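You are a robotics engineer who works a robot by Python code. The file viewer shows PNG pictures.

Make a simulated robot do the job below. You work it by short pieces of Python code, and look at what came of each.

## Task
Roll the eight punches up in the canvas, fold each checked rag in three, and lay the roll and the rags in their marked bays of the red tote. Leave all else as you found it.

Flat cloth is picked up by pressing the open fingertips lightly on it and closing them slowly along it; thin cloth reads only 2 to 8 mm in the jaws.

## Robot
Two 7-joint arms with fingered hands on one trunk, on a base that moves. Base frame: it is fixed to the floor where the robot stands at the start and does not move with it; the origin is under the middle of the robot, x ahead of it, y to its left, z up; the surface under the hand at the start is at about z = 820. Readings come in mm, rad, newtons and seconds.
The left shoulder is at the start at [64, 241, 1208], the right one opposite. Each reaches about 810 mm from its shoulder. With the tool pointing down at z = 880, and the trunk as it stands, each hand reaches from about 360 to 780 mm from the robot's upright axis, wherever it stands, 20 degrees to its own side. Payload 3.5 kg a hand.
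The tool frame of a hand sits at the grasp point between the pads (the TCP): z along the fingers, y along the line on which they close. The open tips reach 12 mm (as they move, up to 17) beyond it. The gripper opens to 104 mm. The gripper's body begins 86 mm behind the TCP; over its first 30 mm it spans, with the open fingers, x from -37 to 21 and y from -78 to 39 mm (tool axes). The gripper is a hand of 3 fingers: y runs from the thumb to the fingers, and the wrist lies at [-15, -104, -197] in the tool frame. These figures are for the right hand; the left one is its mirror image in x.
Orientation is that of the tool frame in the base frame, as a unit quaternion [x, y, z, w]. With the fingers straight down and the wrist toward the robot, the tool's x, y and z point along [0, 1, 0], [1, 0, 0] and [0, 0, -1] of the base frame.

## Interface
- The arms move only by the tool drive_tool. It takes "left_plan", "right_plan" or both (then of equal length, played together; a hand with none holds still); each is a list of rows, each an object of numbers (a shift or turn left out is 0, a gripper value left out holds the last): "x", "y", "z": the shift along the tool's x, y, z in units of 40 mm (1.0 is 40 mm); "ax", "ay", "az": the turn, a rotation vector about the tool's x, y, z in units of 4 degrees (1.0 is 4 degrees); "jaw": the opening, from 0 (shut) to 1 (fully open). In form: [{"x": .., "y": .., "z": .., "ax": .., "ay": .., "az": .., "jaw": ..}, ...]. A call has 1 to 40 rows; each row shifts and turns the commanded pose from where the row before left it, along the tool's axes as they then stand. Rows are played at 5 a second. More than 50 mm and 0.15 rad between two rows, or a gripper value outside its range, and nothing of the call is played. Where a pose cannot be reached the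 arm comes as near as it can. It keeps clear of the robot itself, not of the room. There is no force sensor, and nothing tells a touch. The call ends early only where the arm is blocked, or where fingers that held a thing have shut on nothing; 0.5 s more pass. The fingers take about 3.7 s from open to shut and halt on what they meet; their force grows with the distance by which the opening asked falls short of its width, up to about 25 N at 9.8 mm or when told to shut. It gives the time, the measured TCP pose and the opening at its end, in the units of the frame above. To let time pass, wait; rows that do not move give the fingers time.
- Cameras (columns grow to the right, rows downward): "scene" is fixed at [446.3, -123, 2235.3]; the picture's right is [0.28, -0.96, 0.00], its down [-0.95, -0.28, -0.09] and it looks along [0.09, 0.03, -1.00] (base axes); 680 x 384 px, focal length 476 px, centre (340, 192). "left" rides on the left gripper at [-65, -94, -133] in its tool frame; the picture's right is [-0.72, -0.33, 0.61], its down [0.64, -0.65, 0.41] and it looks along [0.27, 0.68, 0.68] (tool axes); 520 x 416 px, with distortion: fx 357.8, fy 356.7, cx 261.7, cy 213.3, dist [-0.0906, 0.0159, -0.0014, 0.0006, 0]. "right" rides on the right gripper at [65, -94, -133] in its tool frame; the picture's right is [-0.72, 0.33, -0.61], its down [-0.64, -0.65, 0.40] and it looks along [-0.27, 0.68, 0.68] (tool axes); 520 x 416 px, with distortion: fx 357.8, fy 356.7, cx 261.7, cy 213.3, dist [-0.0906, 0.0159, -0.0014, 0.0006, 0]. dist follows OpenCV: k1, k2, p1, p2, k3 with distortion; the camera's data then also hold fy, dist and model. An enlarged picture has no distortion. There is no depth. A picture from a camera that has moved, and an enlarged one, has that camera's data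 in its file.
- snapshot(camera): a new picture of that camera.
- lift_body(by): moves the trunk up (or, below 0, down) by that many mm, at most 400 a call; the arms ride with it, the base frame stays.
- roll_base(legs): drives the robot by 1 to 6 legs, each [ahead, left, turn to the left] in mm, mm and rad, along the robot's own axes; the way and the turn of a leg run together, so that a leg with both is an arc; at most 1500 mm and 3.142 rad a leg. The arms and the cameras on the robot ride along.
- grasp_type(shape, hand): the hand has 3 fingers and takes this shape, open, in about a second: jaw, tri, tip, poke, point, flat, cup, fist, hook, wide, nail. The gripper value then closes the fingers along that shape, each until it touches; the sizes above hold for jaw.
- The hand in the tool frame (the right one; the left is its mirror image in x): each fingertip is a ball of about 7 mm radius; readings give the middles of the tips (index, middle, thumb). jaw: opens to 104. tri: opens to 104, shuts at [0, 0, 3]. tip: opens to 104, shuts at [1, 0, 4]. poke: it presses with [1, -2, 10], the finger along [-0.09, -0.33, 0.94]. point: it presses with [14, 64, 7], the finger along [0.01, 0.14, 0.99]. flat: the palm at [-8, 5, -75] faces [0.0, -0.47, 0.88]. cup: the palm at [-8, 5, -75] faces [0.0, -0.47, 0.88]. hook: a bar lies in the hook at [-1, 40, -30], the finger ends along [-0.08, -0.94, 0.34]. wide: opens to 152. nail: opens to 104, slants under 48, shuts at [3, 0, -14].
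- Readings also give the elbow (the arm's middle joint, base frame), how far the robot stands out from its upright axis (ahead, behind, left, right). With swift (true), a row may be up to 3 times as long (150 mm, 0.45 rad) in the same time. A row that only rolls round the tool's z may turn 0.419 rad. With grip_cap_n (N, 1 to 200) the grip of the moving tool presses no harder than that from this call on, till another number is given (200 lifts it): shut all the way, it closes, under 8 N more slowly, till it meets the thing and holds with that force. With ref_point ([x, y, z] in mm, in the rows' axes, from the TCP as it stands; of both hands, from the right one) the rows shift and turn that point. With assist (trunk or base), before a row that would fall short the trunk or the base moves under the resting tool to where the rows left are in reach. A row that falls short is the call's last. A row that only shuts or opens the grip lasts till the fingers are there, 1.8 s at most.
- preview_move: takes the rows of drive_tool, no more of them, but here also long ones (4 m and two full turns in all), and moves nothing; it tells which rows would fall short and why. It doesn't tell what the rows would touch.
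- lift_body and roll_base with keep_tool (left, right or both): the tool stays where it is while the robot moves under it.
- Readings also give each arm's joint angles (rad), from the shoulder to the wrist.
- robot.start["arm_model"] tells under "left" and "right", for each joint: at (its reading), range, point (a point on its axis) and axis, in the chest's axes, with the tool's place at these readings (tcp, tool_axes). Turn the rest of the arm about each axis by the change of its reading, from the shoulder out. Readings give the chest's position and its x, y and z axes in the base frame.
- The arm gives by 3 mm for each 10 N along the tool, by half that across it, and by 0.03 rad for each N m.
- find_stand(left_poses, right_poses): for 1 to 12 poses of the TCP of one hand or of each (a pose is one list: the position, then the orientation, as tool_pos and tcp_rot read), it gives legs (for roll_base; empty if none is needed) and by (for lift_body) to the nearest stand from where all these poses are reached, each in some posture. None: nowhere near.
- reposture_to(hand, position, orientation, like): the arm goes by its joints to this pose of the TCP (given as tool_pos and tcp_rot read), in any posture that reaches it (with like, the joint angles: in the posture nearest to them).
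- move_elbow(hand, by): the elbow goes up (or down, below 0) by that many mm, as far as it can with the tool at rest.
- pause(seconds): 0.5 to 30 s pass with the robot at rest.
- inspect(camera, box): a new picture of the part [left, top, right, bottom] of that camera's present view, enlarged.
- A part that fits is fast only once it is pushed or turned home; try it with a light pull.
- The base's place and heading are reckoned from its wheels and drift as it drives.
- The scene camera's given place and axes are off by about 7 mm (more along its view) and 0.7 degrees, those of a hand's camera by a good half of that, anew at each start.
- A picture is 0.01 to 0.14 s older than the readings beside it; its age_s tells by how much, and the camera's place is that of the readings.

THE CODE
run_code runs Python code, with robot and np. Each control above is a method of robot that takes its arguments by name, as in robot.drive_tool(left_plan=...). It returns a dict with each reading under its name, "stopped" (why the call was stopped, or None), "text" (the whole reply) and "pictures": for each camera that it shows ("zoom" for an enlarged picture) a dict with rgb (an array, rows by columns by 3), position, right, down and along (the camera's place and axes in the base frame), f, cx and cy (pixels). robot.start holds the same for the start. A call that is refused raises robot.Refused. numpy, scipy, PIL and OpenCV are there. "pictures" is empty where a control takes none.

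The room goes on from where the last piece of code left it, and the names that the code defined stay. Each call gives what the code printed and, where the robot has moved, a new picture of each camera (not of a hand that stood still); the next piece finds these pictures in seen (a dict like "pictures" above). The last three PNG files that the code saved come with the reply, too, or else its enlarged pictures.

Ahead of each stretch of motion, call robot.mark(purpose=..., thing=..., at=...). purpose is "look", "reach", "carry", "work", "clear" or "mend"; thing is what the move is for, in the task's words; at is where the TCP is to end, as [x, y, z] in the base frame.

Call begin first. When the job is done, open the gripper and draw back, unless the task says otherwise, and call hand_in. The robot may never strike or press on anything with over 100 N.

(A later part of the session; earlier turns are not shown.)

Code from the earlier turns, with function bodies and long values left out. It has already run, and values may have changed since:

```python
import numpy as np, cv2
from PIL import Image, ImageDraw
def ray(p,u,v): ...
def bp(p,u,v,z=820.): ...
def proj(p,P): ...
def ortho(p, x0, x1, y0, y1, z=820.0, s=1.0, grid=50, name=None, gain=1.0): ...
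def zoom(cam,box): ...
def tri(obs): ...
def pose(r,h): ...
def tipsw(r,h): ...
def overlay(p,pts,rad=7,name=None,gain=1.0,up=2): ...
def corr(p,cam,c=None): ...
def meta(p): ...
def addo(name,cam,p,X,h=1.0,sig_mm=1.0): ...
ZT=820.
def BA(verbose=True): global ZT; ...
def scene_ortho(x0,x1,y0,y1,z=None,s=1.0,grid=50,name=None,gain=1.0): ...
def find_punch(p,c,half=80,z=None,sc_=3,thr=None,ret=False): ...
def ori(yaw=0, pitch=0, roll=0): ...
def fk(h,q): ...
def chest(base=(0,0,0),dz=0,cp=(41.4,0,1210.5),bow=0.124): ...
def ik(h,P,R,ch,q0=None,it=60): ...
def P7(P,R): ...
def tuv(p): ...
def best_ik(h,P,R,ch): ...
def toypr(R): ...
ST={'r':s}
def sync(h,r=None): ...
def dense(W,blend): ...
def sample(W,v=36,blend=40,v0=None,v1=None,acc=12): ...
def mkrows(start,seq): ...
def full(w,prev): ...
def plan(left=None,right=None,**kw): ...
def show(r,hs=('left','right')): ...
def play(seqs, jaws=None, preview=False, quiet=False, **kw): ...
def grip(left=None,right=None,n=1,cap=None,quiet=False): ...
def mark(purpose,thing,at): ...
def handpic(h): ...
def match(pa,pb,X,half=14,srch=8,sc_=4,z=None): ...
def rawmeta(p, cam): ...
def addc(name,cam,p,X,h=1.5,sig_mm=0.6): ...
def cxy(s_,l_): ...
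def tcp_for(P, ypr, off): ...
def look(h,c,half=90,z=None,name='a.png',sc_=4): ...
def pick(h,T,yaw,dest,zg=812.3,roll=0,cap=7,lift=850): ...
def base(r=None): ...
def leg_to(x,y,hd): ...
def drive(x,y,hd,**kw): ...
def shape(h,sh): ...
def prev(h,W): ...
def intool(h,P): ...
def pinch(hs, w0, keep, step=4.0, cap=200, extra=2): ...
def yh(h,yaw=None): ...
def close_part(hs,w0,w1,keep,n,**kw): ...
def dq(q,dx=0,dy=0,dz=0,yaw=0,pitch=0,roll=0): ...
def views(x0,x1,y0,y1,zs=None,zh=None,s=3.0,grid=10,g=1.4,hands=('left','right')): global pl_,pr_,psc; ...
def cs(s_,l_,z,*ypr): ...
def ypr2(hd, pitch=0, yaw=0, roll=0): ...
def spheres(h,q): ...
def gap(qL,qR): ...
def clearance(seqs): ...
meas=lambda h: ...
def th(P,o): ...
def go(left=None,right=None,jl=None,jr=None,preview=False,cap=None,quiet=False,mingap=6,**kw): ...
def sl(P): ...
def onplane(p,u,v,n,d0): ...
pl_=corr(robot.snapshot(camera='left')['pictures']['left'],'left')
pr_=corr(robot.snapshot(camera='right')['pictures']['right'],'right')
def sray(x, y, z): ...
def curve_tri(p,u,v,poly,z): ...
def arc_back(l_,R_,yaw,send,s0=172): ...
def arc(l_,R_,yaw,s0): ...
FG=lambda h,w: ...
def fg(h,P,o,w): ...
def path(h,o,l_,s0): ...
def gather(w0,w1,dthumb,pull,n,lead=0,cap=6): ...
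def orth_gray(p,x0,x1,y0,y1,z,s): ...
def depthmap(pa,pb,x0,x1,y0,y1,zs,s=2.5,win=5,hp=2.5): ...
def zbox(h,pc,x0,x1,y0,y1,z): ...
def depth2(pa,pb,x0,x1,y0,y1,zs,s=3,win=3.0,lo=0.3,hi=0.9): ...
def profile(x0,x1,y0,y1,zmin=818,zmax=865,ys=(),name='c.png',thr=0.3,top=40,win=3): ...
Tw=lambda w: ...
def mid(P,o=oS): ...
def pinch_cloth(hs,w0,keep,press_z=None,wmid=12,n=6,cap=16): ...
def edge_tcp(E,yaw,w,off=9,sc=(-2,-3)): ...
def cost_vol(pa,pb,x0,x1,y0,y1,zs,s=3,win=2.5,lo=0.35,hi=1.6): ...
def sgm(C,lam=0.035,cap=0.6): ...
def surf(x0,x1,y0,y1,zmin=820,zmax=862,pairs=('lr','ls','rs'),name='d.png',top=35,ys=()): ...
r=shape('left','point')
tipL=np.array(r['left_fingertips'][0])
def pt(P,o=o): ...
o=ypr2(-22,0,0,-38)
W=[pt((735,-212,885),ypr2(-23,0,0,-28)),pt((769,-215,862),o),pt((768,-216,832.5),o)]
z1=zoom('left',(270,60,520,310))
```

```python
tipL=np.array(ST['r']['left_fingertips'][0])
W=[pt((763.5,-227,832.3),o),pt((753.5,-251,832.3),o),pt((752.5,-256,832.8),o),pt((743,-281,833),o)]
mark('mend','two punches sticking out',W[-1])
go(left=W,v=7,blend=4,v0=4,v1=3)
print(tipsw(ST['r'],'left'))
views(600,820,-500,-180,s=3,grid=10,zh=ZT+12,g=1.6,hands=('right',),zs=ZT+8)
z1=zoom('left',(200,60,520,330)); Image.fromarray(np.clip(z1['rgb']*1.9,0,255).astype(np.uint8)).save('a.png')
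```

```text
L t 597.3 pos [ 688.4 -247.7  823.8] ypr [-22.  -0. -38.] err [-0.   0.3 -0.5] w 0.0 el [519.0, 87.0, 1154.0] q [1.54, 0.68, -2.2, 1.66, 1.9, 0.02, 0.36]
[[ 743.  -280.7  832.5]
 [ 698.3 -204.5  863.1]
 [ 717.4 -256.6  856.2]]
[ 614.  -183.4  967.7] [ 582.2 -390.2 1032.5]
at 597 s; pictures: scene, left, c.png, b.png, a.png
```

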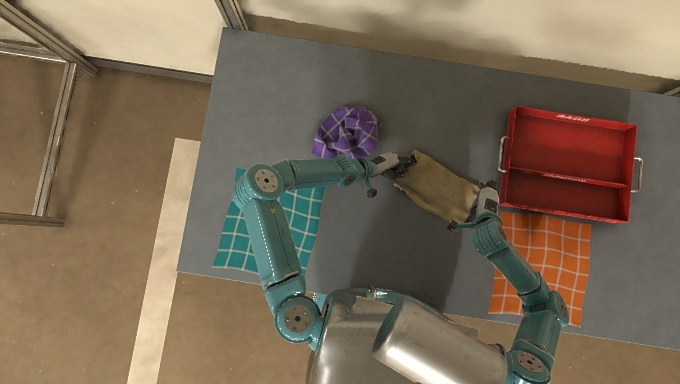

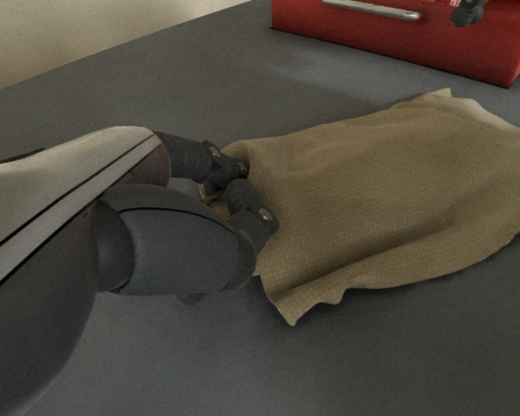

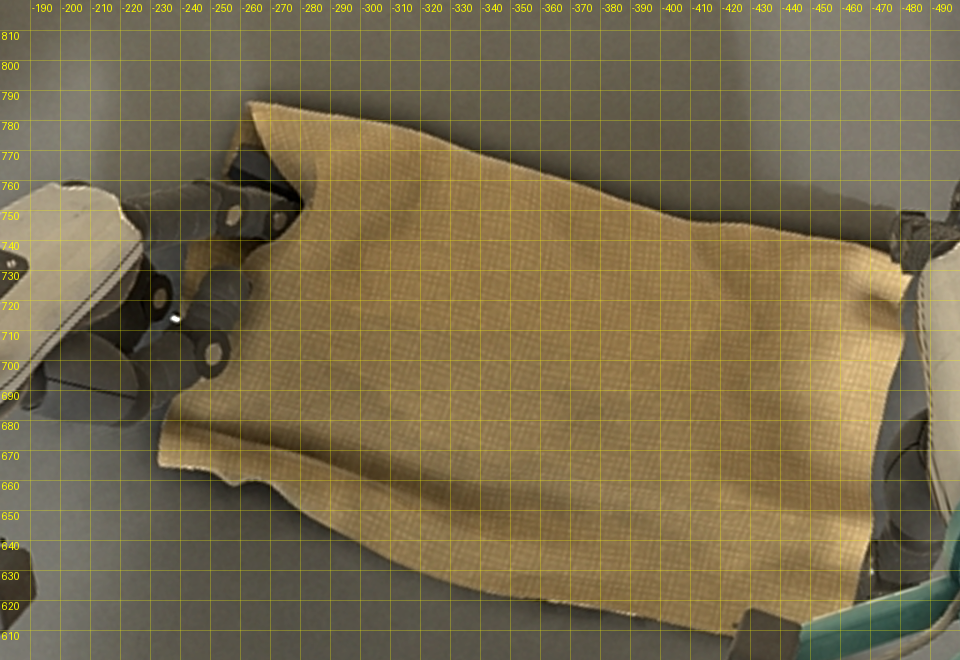

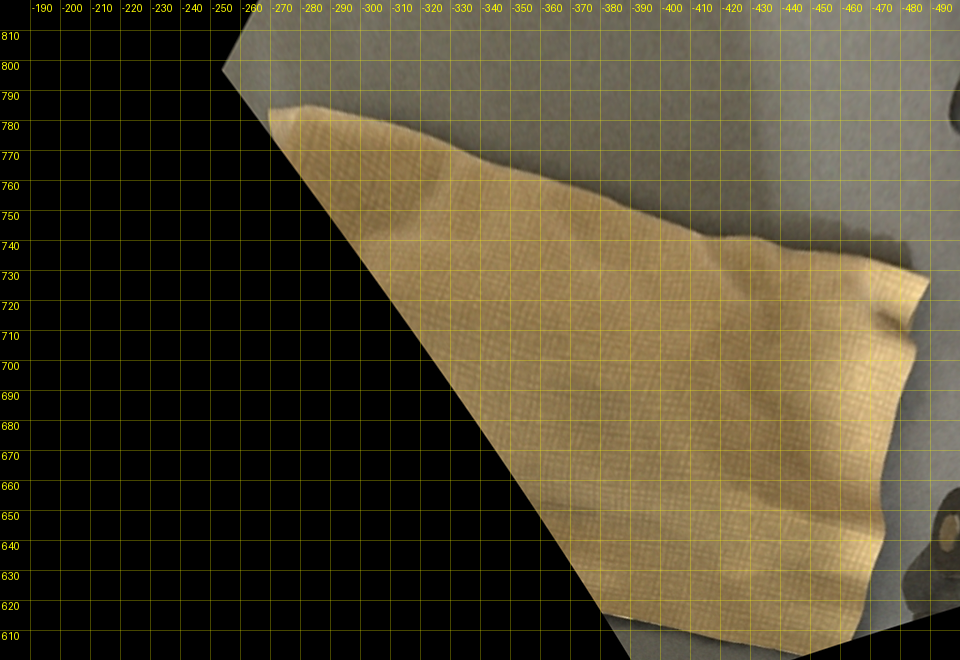

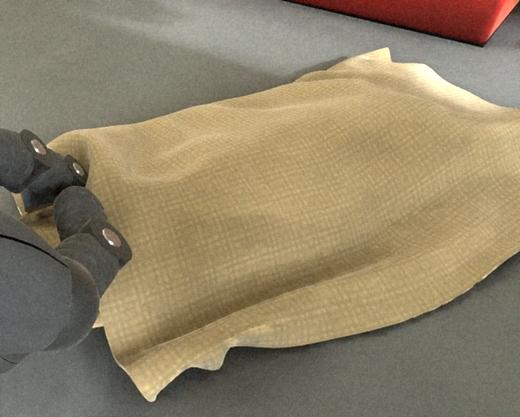

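```python
W=[pt((755,-248,833),o),pt((767.5,-250,832.8),o),pt((764,-259,832.8),o),pt((751,-287,833),o)]
go(left=W,v=8,blend=3,v0=4,v1=3)
views(600,820,-500,-180,s=3,grid=10,zh=ZT+12,g=1.6,hands=(),zs=ZT+8)
import shutil; shutil.copy('c.png','b.png')
go(left=[pt((768,-245,836),o),pt((775,-215,850),o)],v=12,blend=8)
views(600,820,-500,-180,s=3,grid=10,zh=ZT+12,g=1.6,hands=(),zs=ZT+8)
z1=zoom('left',(260,110,480,330)); Image.fromarray(np.clip((z1['rgb']/255.)**0.7*330,0,255).astype(np.uint8)).save('a.png')
```

```text
L t 600.3 pos [ 696.2 -253.6  824.1] ypr [-22.  -0. -38.] err [-0.2  0.4 -0.2] w 0.0 el [521.0, 82.0, 1149.0] q [1.52, 0.66, -2.15, 1.62, 1.92, -0.01, 0.34]
[ 621.8 -189.2  967.8] [ 582.2 -390.1 1032.5]
L t 602.1 pos [ 719.9 -181.6  841.4] ypr [-22.  -0. -38.] err [-0.5  0.4  0.1] w 0.0 el [469.0, 126.0, 1112.0] q [1.24, 0.87, -1.66, 1.53, 2.06, -0.38, -0.05]
[ 645.6 -117.   985.1] [ 582.2 -390.3 1032.5]
at 602 s; pictures: scene, left, b.png, c.png, a.png
```

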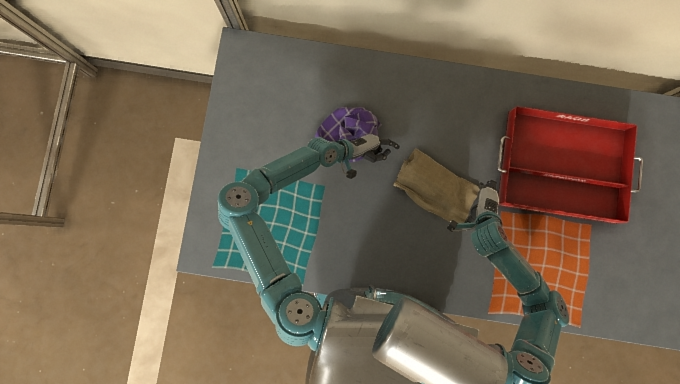

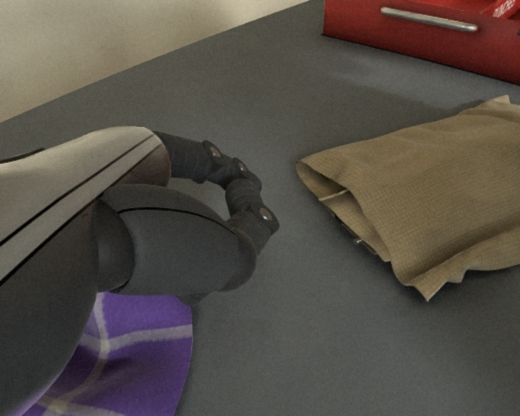

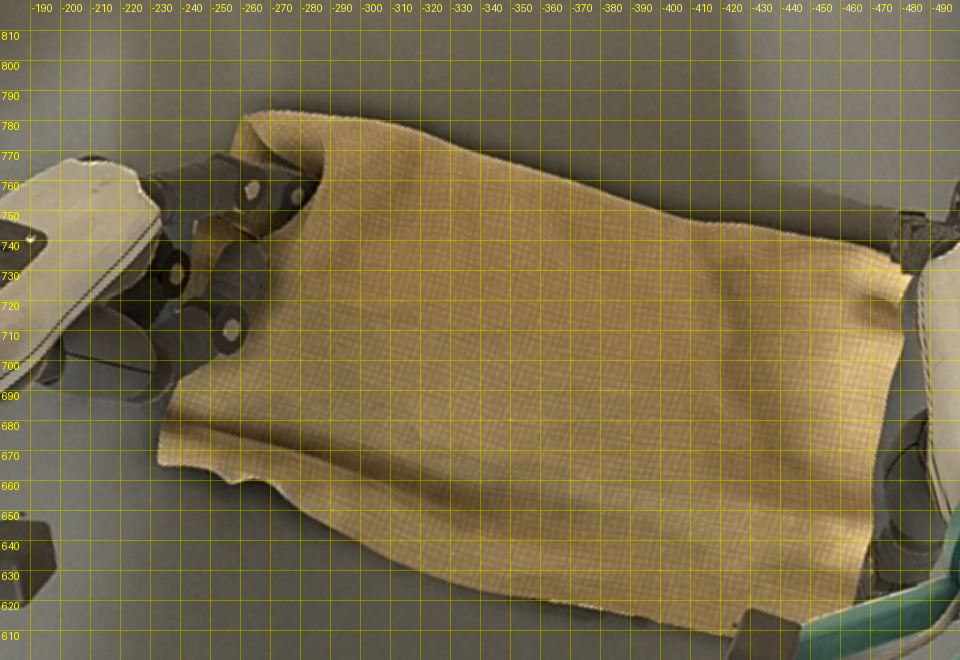

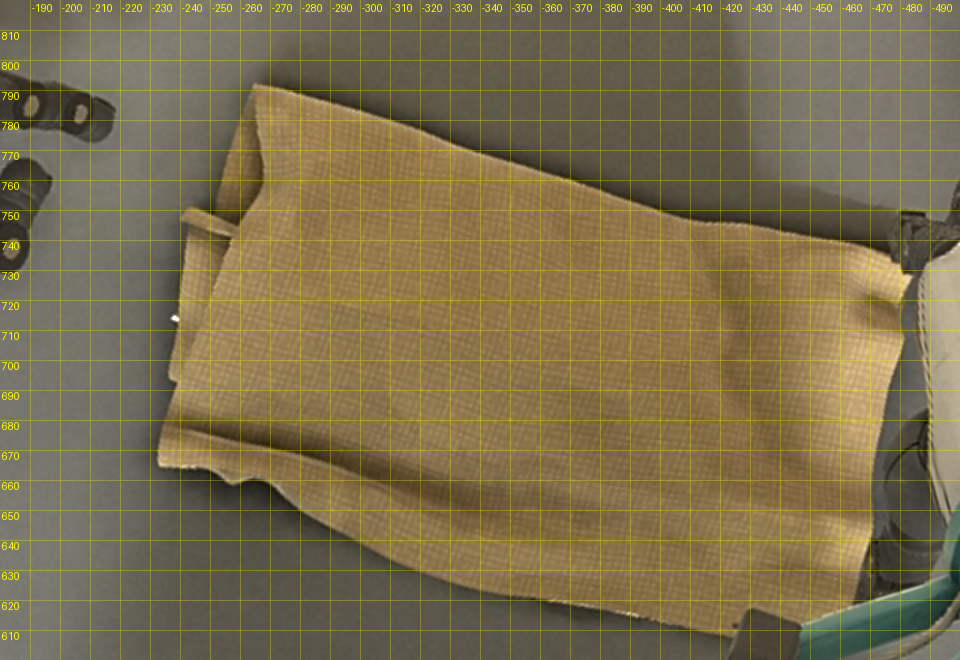

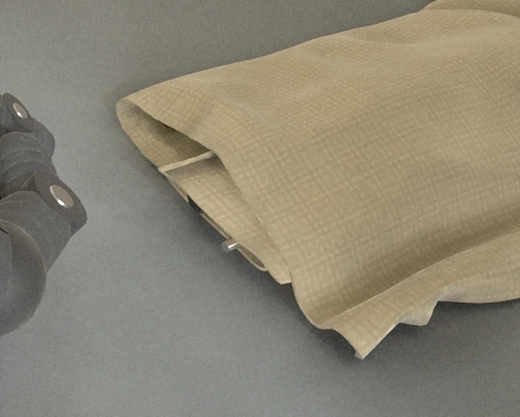

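```python
z1=zoom('left',(315,180,405,270)); Image.fromarray(np.clip((z1['rgb']/255.)**0.6*330,0,255).astype(np.uint8)).save('a.png')
zc=corr(z1,'left')
ortho(zc,680,780,-280,-210,z=ZT+7,s=9,grid=10,name='b.png',gain=2.2)
scene_ortho(680,780,-280,-210,z=ZT+7,s=9,grid=10,name='c.png',gain=2.2)
```

```text
at 602 s; pictures: a.png, b.png, c.png
```

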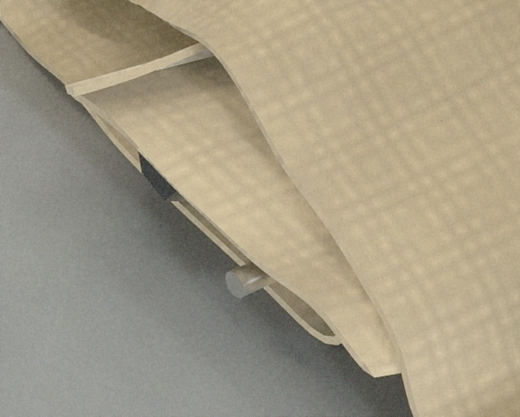

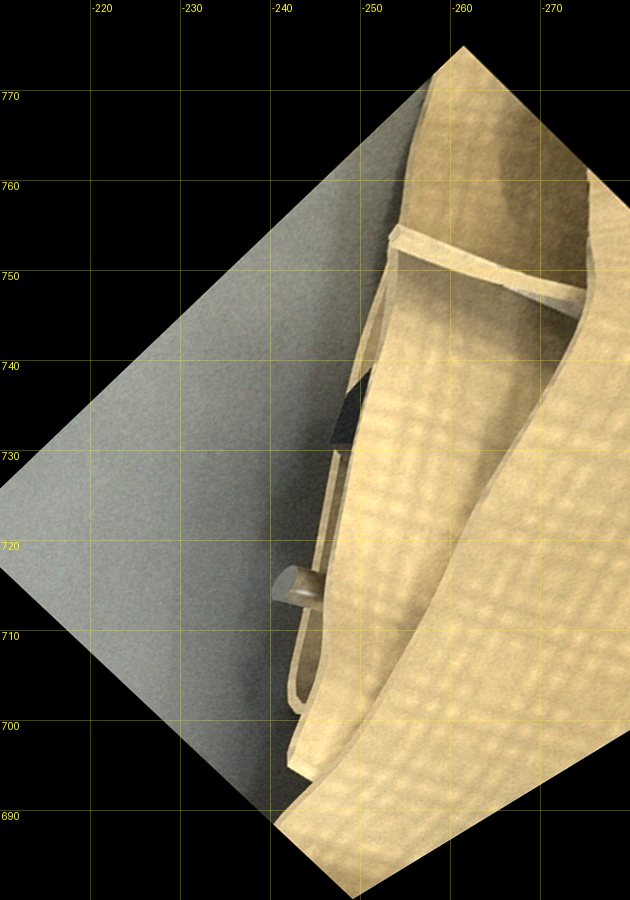

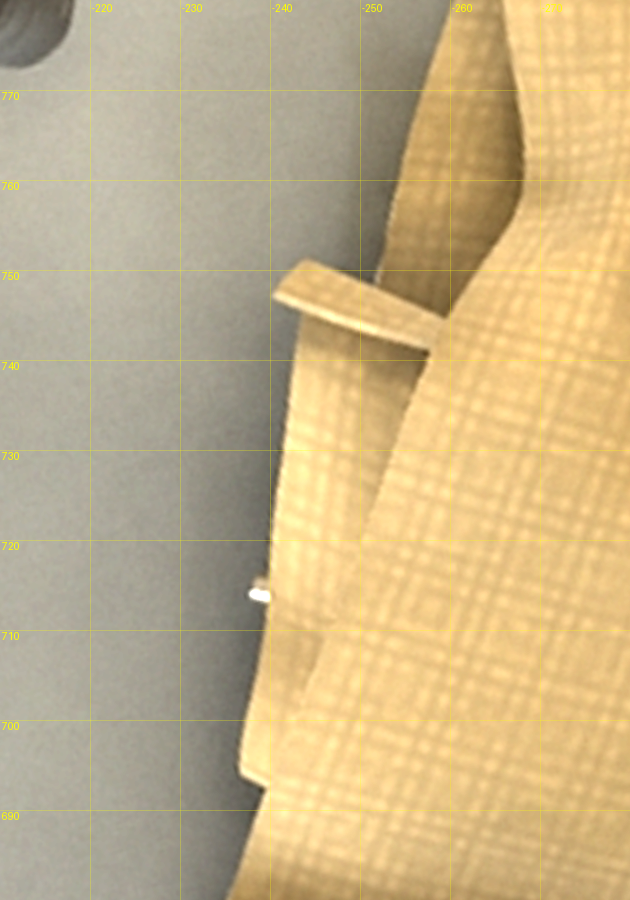

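```python
W=[pt((745,-222,836),o),pt((740,-234,832.3),o),pt((721,-281,832.8),o)]
mark('mend','two more punches at the edge',W[-1])
go(left=W,v=8,blend=4,v0=5,v1=3)
views(600,820,-500,-180,s=3,grid=10,zh=ZT+12,g=1.6,hands=(),zs=ZT+8); shutil.copy('c.png','b.png')
go(left=[pt((738,-238,833),o),pt((735,-218,836),o),pt((722,-216,833),o)],v=11,blend=6)
views(600,820,-500,-180,s=3,grid=10,zh=ZT+12,g=1.6,hands=(),zs=ZT+8)
z1=zoom('left',(220,110,440,330)); Image.fromarray(np.clip((z1['rgb']/255.)**0.7*330,0,255).astype(np.uint8)).save('a.png')
```

```text
L t 605.2 pos [ 666.2 -248.5  823.5] ypr [-22.  -0. -38.] err [-0.2 -0.5 -0.6] w 96.0 el [531.0, 76.0, 1180.0] q [1.66, 0.62, -2.41, 1.74, 2.02, 0.19, 0.34]
[ 591.8 -184.1  967.5] [ 582.2 -390.2 1032.5]
L t 607.6 pos [ 666.8 -183.1  824.1] ypr [-22.1   0.  -38. ] err [-0.6 -0.1 -0.2] w 96.0 el [449.0, 145.1, 1118.0] q [1.24, 0.96, -1.78, 1.72, 1.91, -0.22, 0.08]
[ 592.5 -118.5  967.9] [ 582.3 -390.3 1032.5]
at 608 s; pictures: scene, left, b.png, c.png, a.png
```

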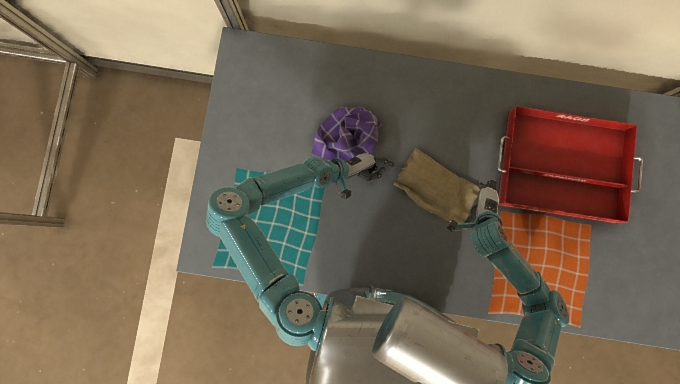

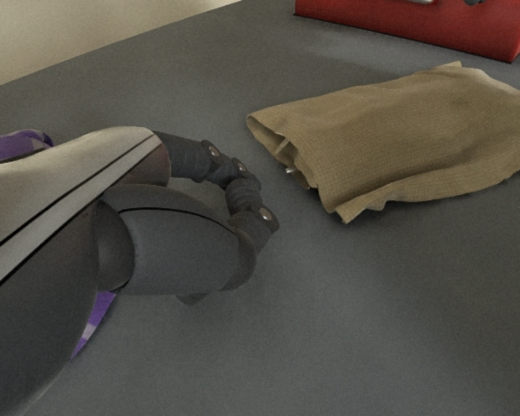

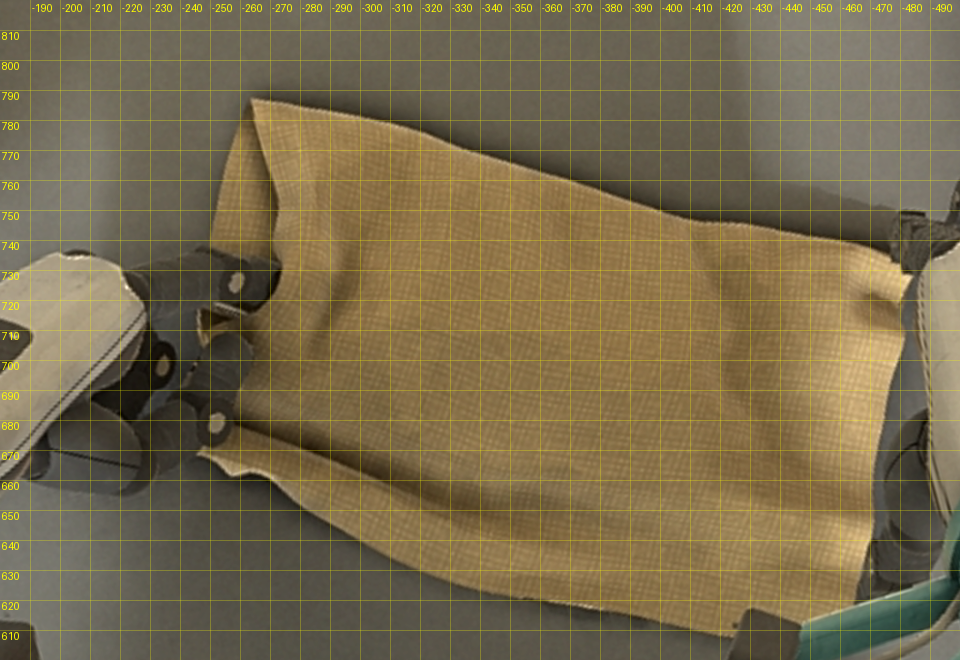

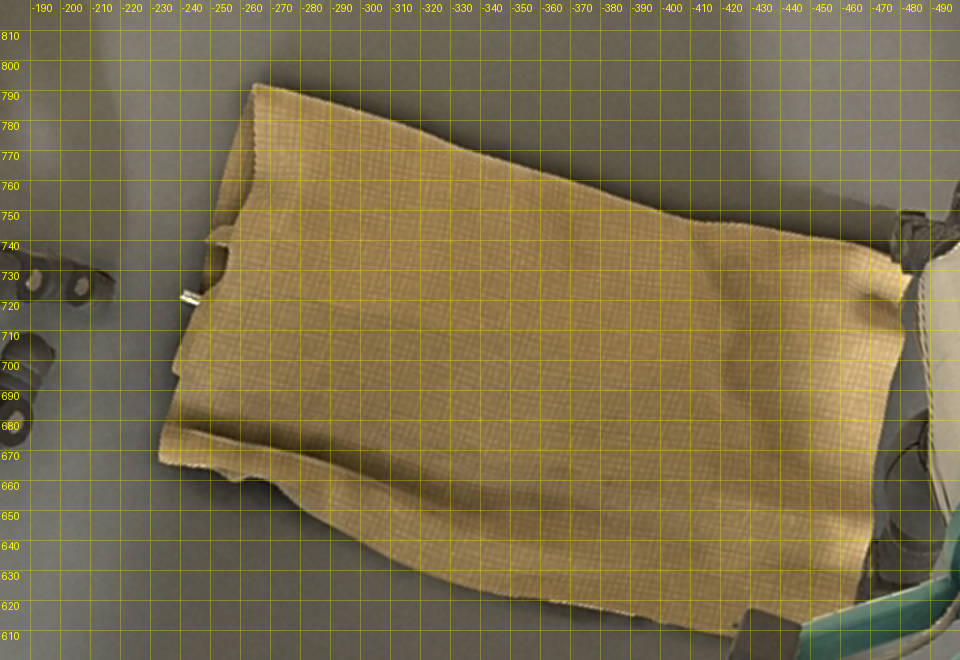

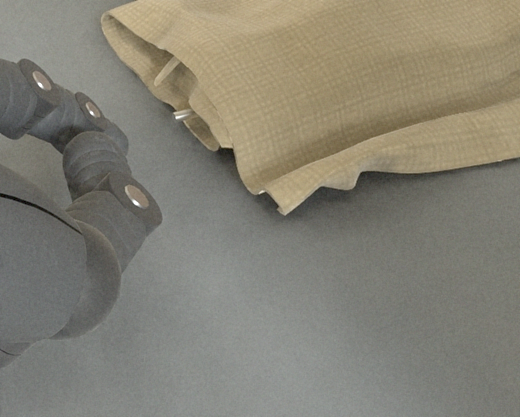

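```python
z1=corr(zoom('left',(262,140,322,200)),'left')
for k,zz in enumerate((826,830)):
    ortho(z1,700,745,-265,-225,z=zz,s=12,grid=5,name='ab'[k]+'.png',gain=2.0)
scene_ortho(700,745,-265,-225,z=828,s=12,grid=5,name='c.png',gain=2.0)
print(proj(pl_,tipsw(ST['r'],'left')))
```

```text
[[251.4 186. ]
 [165.1 271.8]
 [243.4 194.9]]
at 608 s; pictures: a.png, b.png, c.png
```

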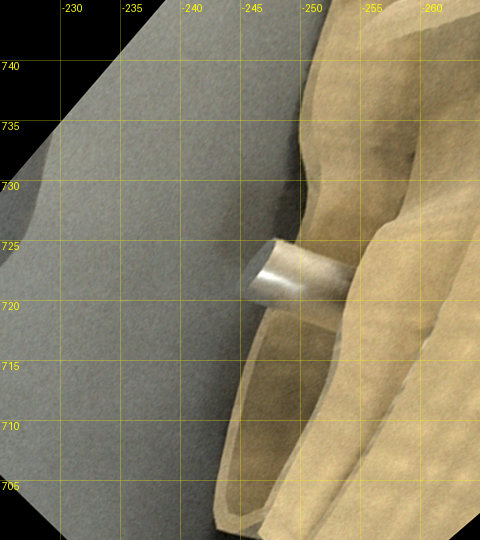

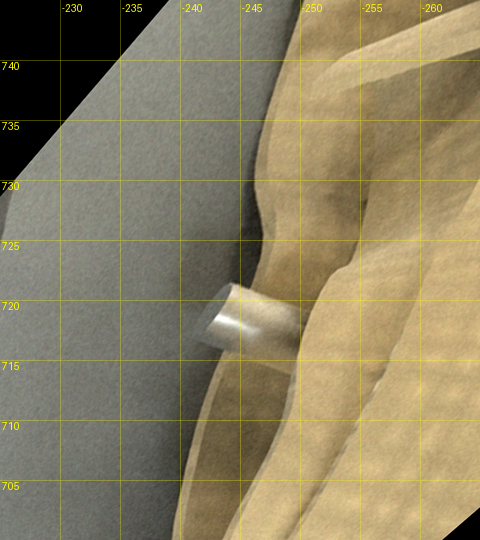

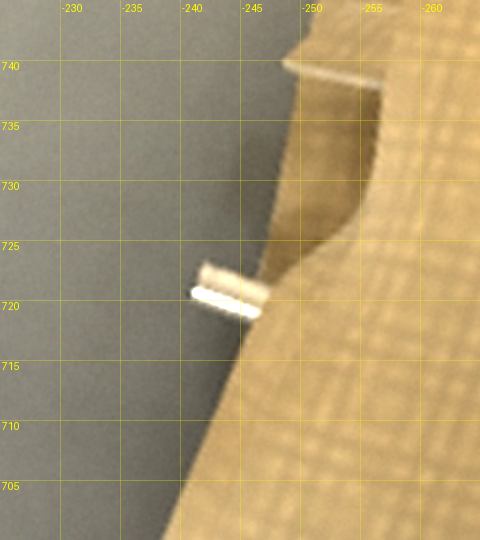

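```python
W=[pt((725,-230,831),o),pt((707,-280,831.5),o)]
go(left=W,v=7,blend=4,v0=4,v1=3)
views(600,820,-500,-180,s=3,grid=10,zh=ZT+12,g=1.6,hands=(),zs=ZT+8); shutil.copy('c.png','b.png')
mark('clear','roll',(680,-190,860))
go(left=[pt((724,-236,833),o),pt((735,-212,845),o)],v=12,blend=6)
views(600,820,-500,-180,s=3,grid=10,zh=ZT+12,g=1.6,hands=(),zs=ZT+8)
z1=zoom('left',(220,100,440,300)); Image.fromarray(np.clip((z1['rgb']/255.)**0.7*330,0,255).astype(np.uint8)).save('a.png')
```

```text
L t 610.0 pos [ 652.2 -247.1  822.3] ypr [-22.  -0. -38.] err [-0.2 -0.1 -0.5] w 0.0 el [530.0, 78.0, 1183.0] q [1.68, 0.63, -2.45, 1.8, 2.11, 0.23, 0.24]
[ 577.7 -182.7  966. ] [ 582.2 -390.1 1032.5]
L t 611.9 pos [ 680.3 -179.3  836.5] ypr [-22.  -0. -38.] err [-0.1 -0.3  0.2] w 96.0 el [452.0, 144.0, 1123.0] q [1.27, 0.95, -1.77, 1.69, 1.97, -0.27, 0.04]
[ 605.9 -114.7  980.3] [ 582.2 -390.3 1032.5]
at 612 s; pictures: scene, left, b.png, c.png, a.png
```

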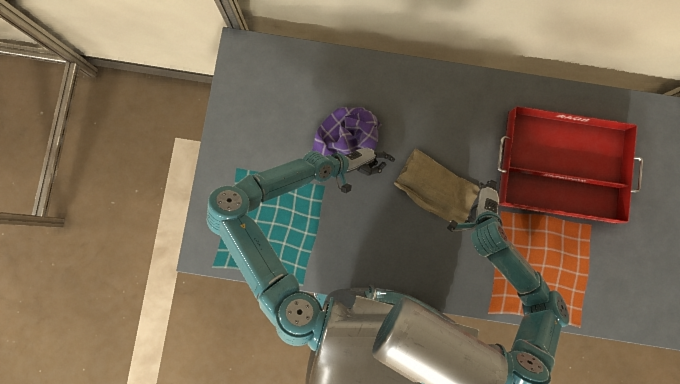

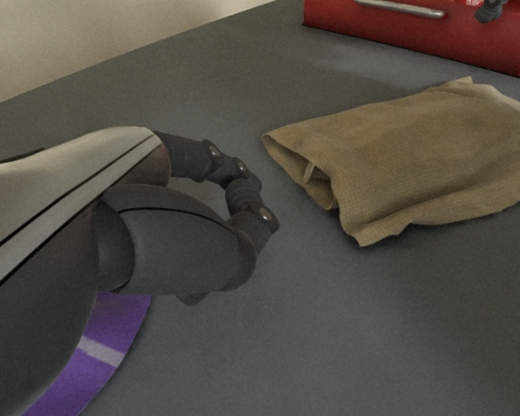

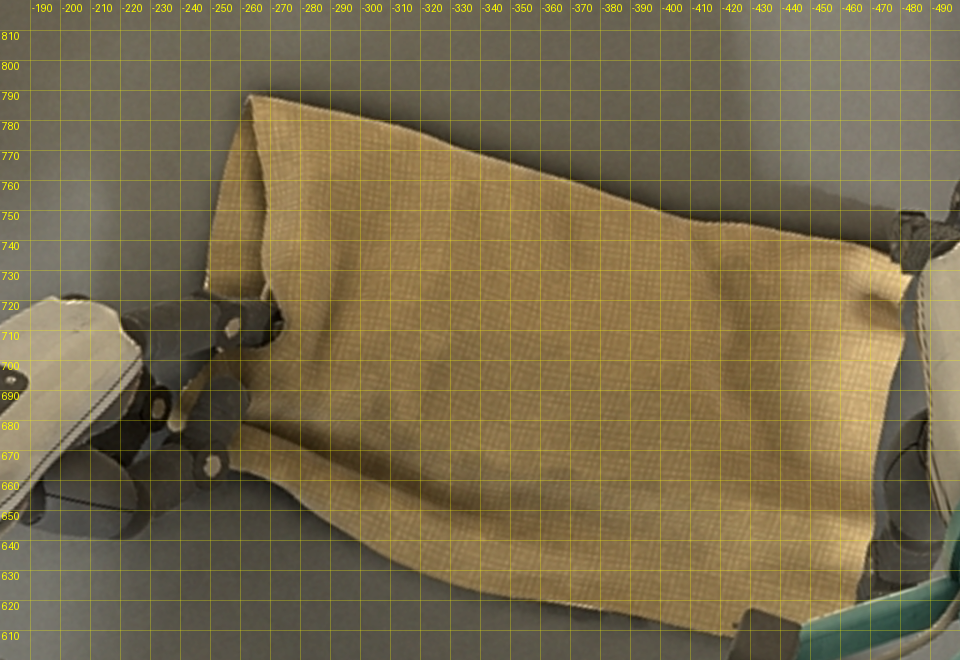

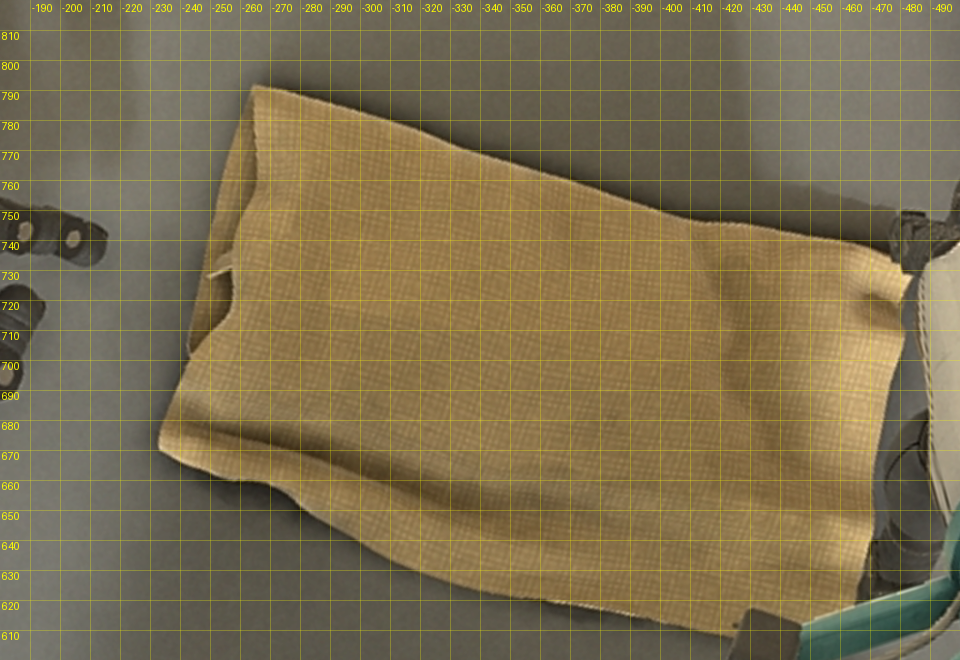

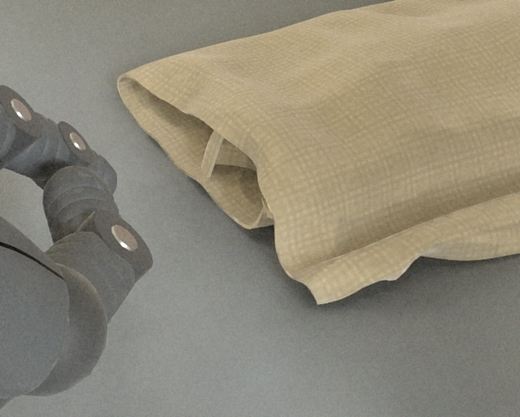

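```python
mark('mend','roll',(716,-353,833))
go(left=[pt((720,-200,890),ypr2(-22,0,0,-25)),(610,-160,900,-20,0,0),(600,-140,900,-20,0,0)],right=[(700,-400,893,-14,2,0),(716,-353,872,-18,3,0),(716,-353,833)],v=18,blend=15,v1=3)
shape('left','jaw')
print(tipsw(ST['r'],'right'))
close_part(['right'],104,80,{'right':0},5,grip_cap_n=9)
views(580,820,-510,-190,s=3.0,grid=10,zh=ZT+12,g=1.6)
```

```text
L t 615.2 pos [ 599.8 -140.6  899.6] ypr [-20.1  -0.1  -0.3] err [-0.2 -0.6 -0.4] w 96.0 el [436.0, 168.0, 1179.0] q [1.57, 1.08, -1.94, 2.43, 0.52, -1.05, 1.3]
R t 615.2 pos [ 715.7 -352.9  833.7] ypr [-17.8   2.8  -0.2] err [-0.3  0.1  0.7] w 102.4 el [467.0, -569.0, 967.0] q [0.71, 0.09, -1.01, 1.64, -0.13, -1.71, 1.26]
[[ 770.6 -364.2  832.4]
 [ 767.4 -380.9  833.1]
 [ 660.1 -334.7  829.1]]
R t 618.1 pos [ 716.1 -352.7  835. ] ypr [-17.9   2.8  -0.1] err [0.1 0.3 2. ] w 83.6 el [467.0, -569.0, 967.0] q [0.72, 0.09, -1.01, 1.65, -0.13, -1.71, 1.26]
[[5.8, 46.0, 5.5], [-11.2, 46.4, 4.4], [-0.2, -41.9, 4.8]]
[ 491.  -167.8 1032.9] [ 637.3 -256.6  966.9]
at 618 s; pictures: scene, right, left, c.png, a.png, b.png
```

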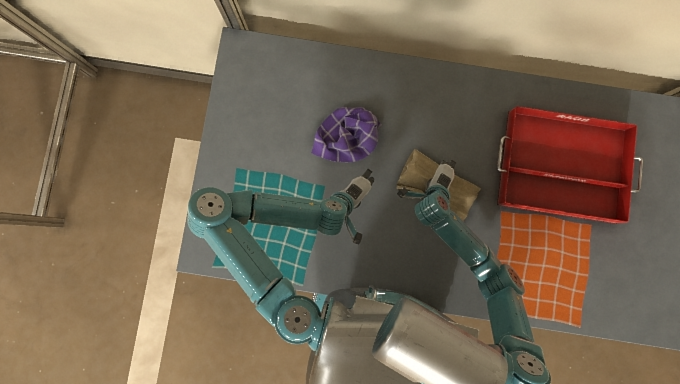

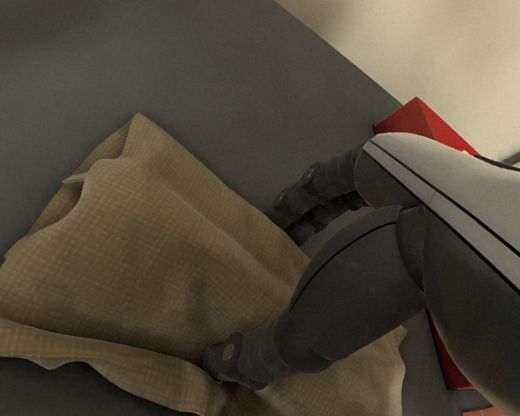

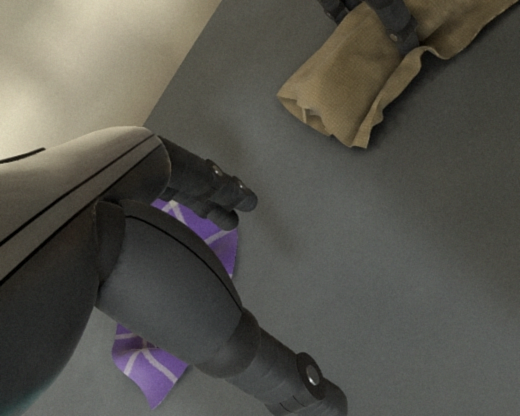

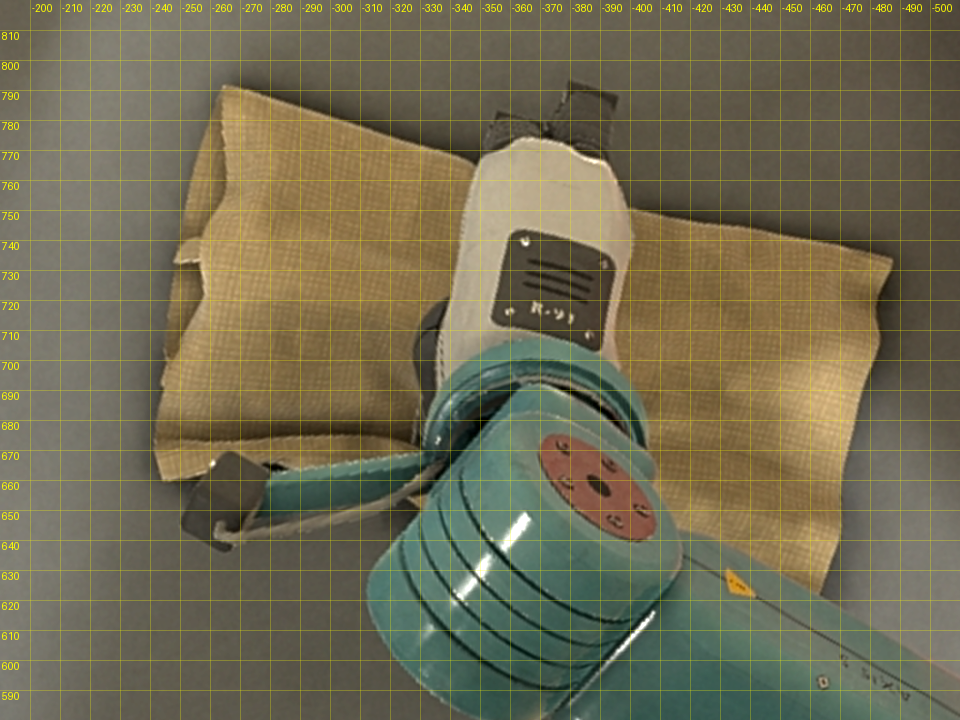

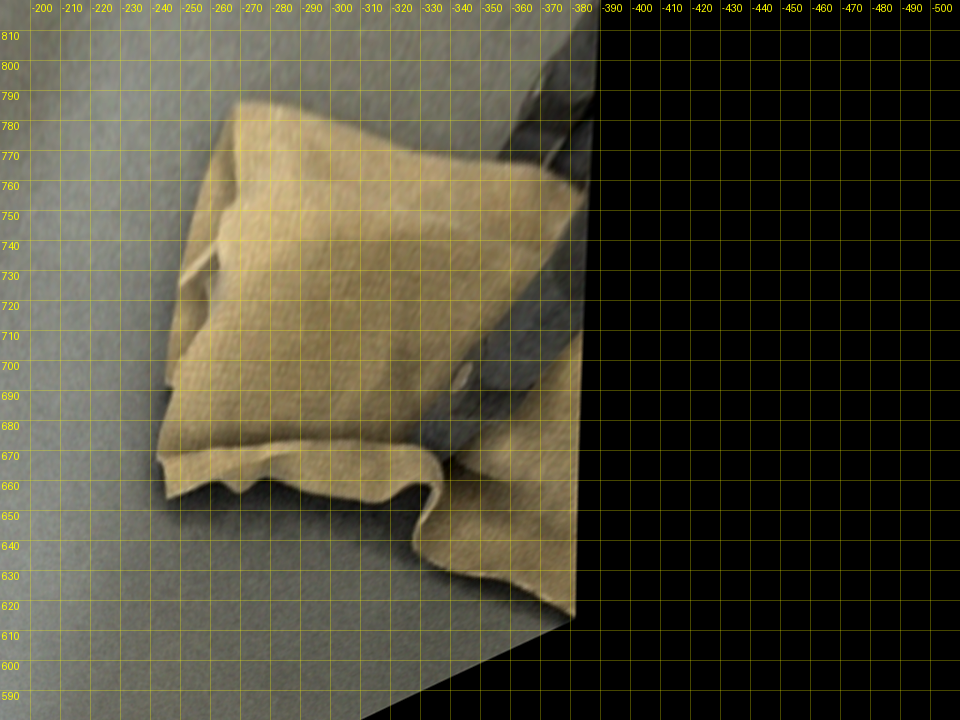

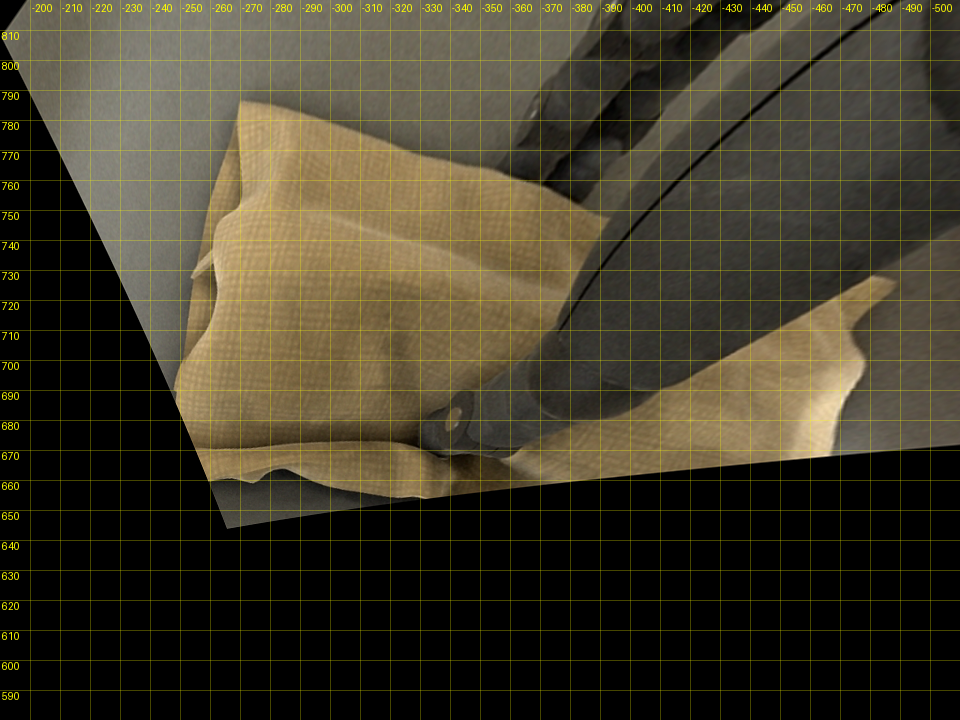

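```python
views(600,900,-560,-160,zs=835,zh=835,s=2.2,grid=20)
```

```text
[ 491.1 -167.9 1032.9] [ 637.4 -256.6  966.1]
at 621 s; pictures: c.png, a.png, b.png
```

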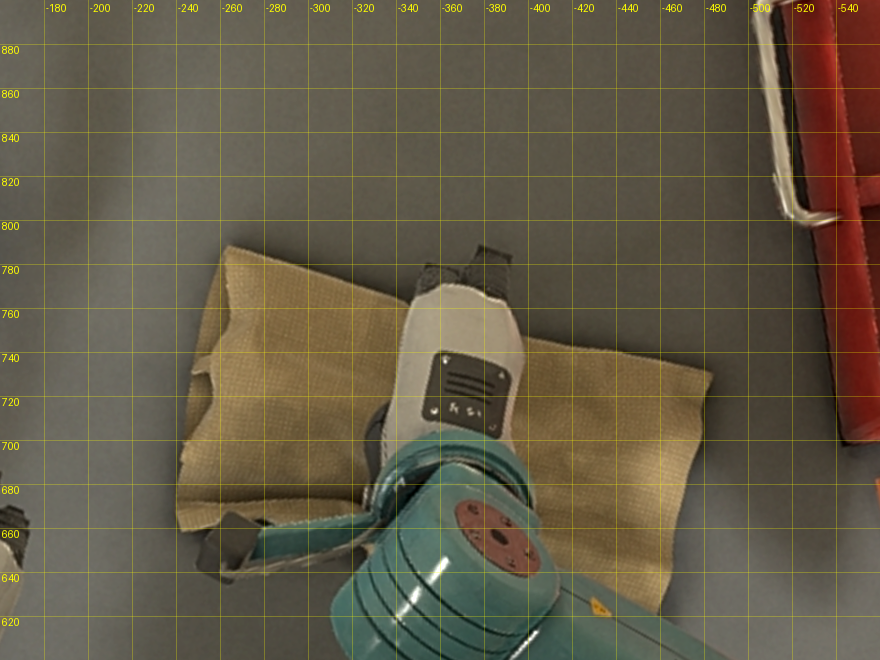

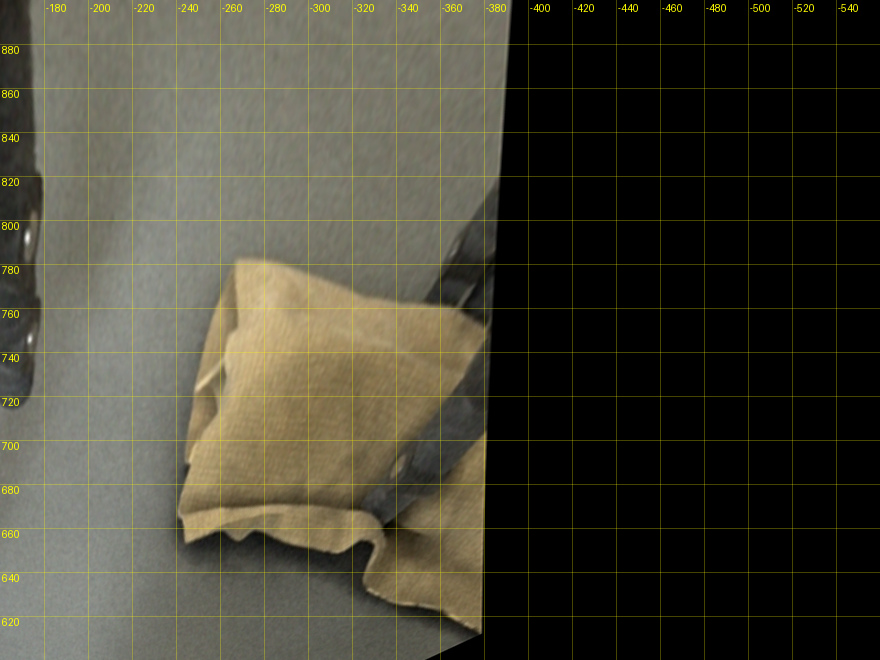

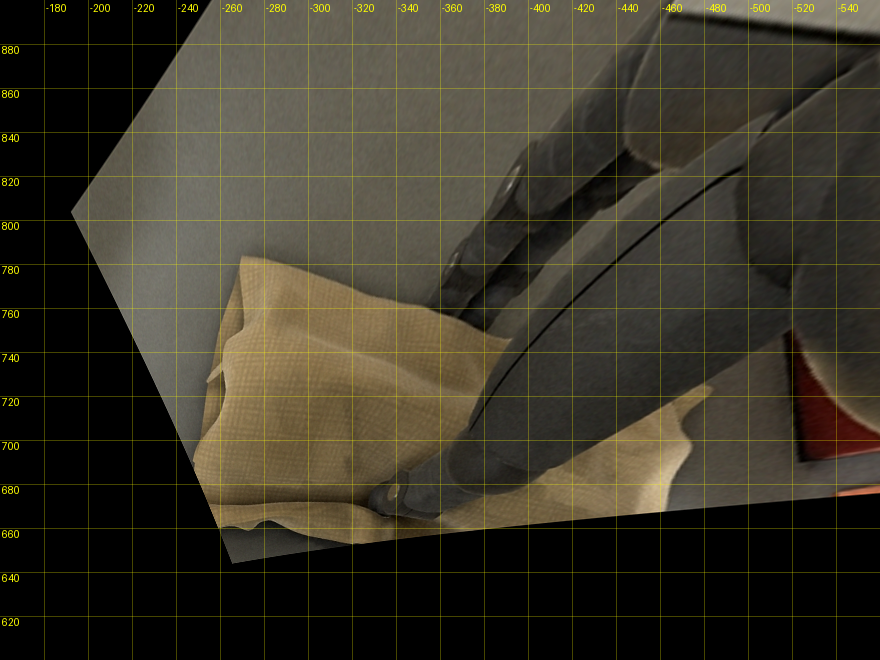

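```python
from PIL import Image
Image.fromarray(pl_['rgb']).resize((1040,832),Image.LANCZOS).save('a.png')
Image.fromarray(pr_['rgb']).resize((1040,832),Image.LANCZOS).save('b.png')
p=robot.snapshot(camera='scene')['pictures']['scene']
Image.fromarray(p['rgb']).resize((1360,768),Image.LANCZOS).save('c.png')
```

```text
at 623 s; pictures: a.png, b.png, c.png
```

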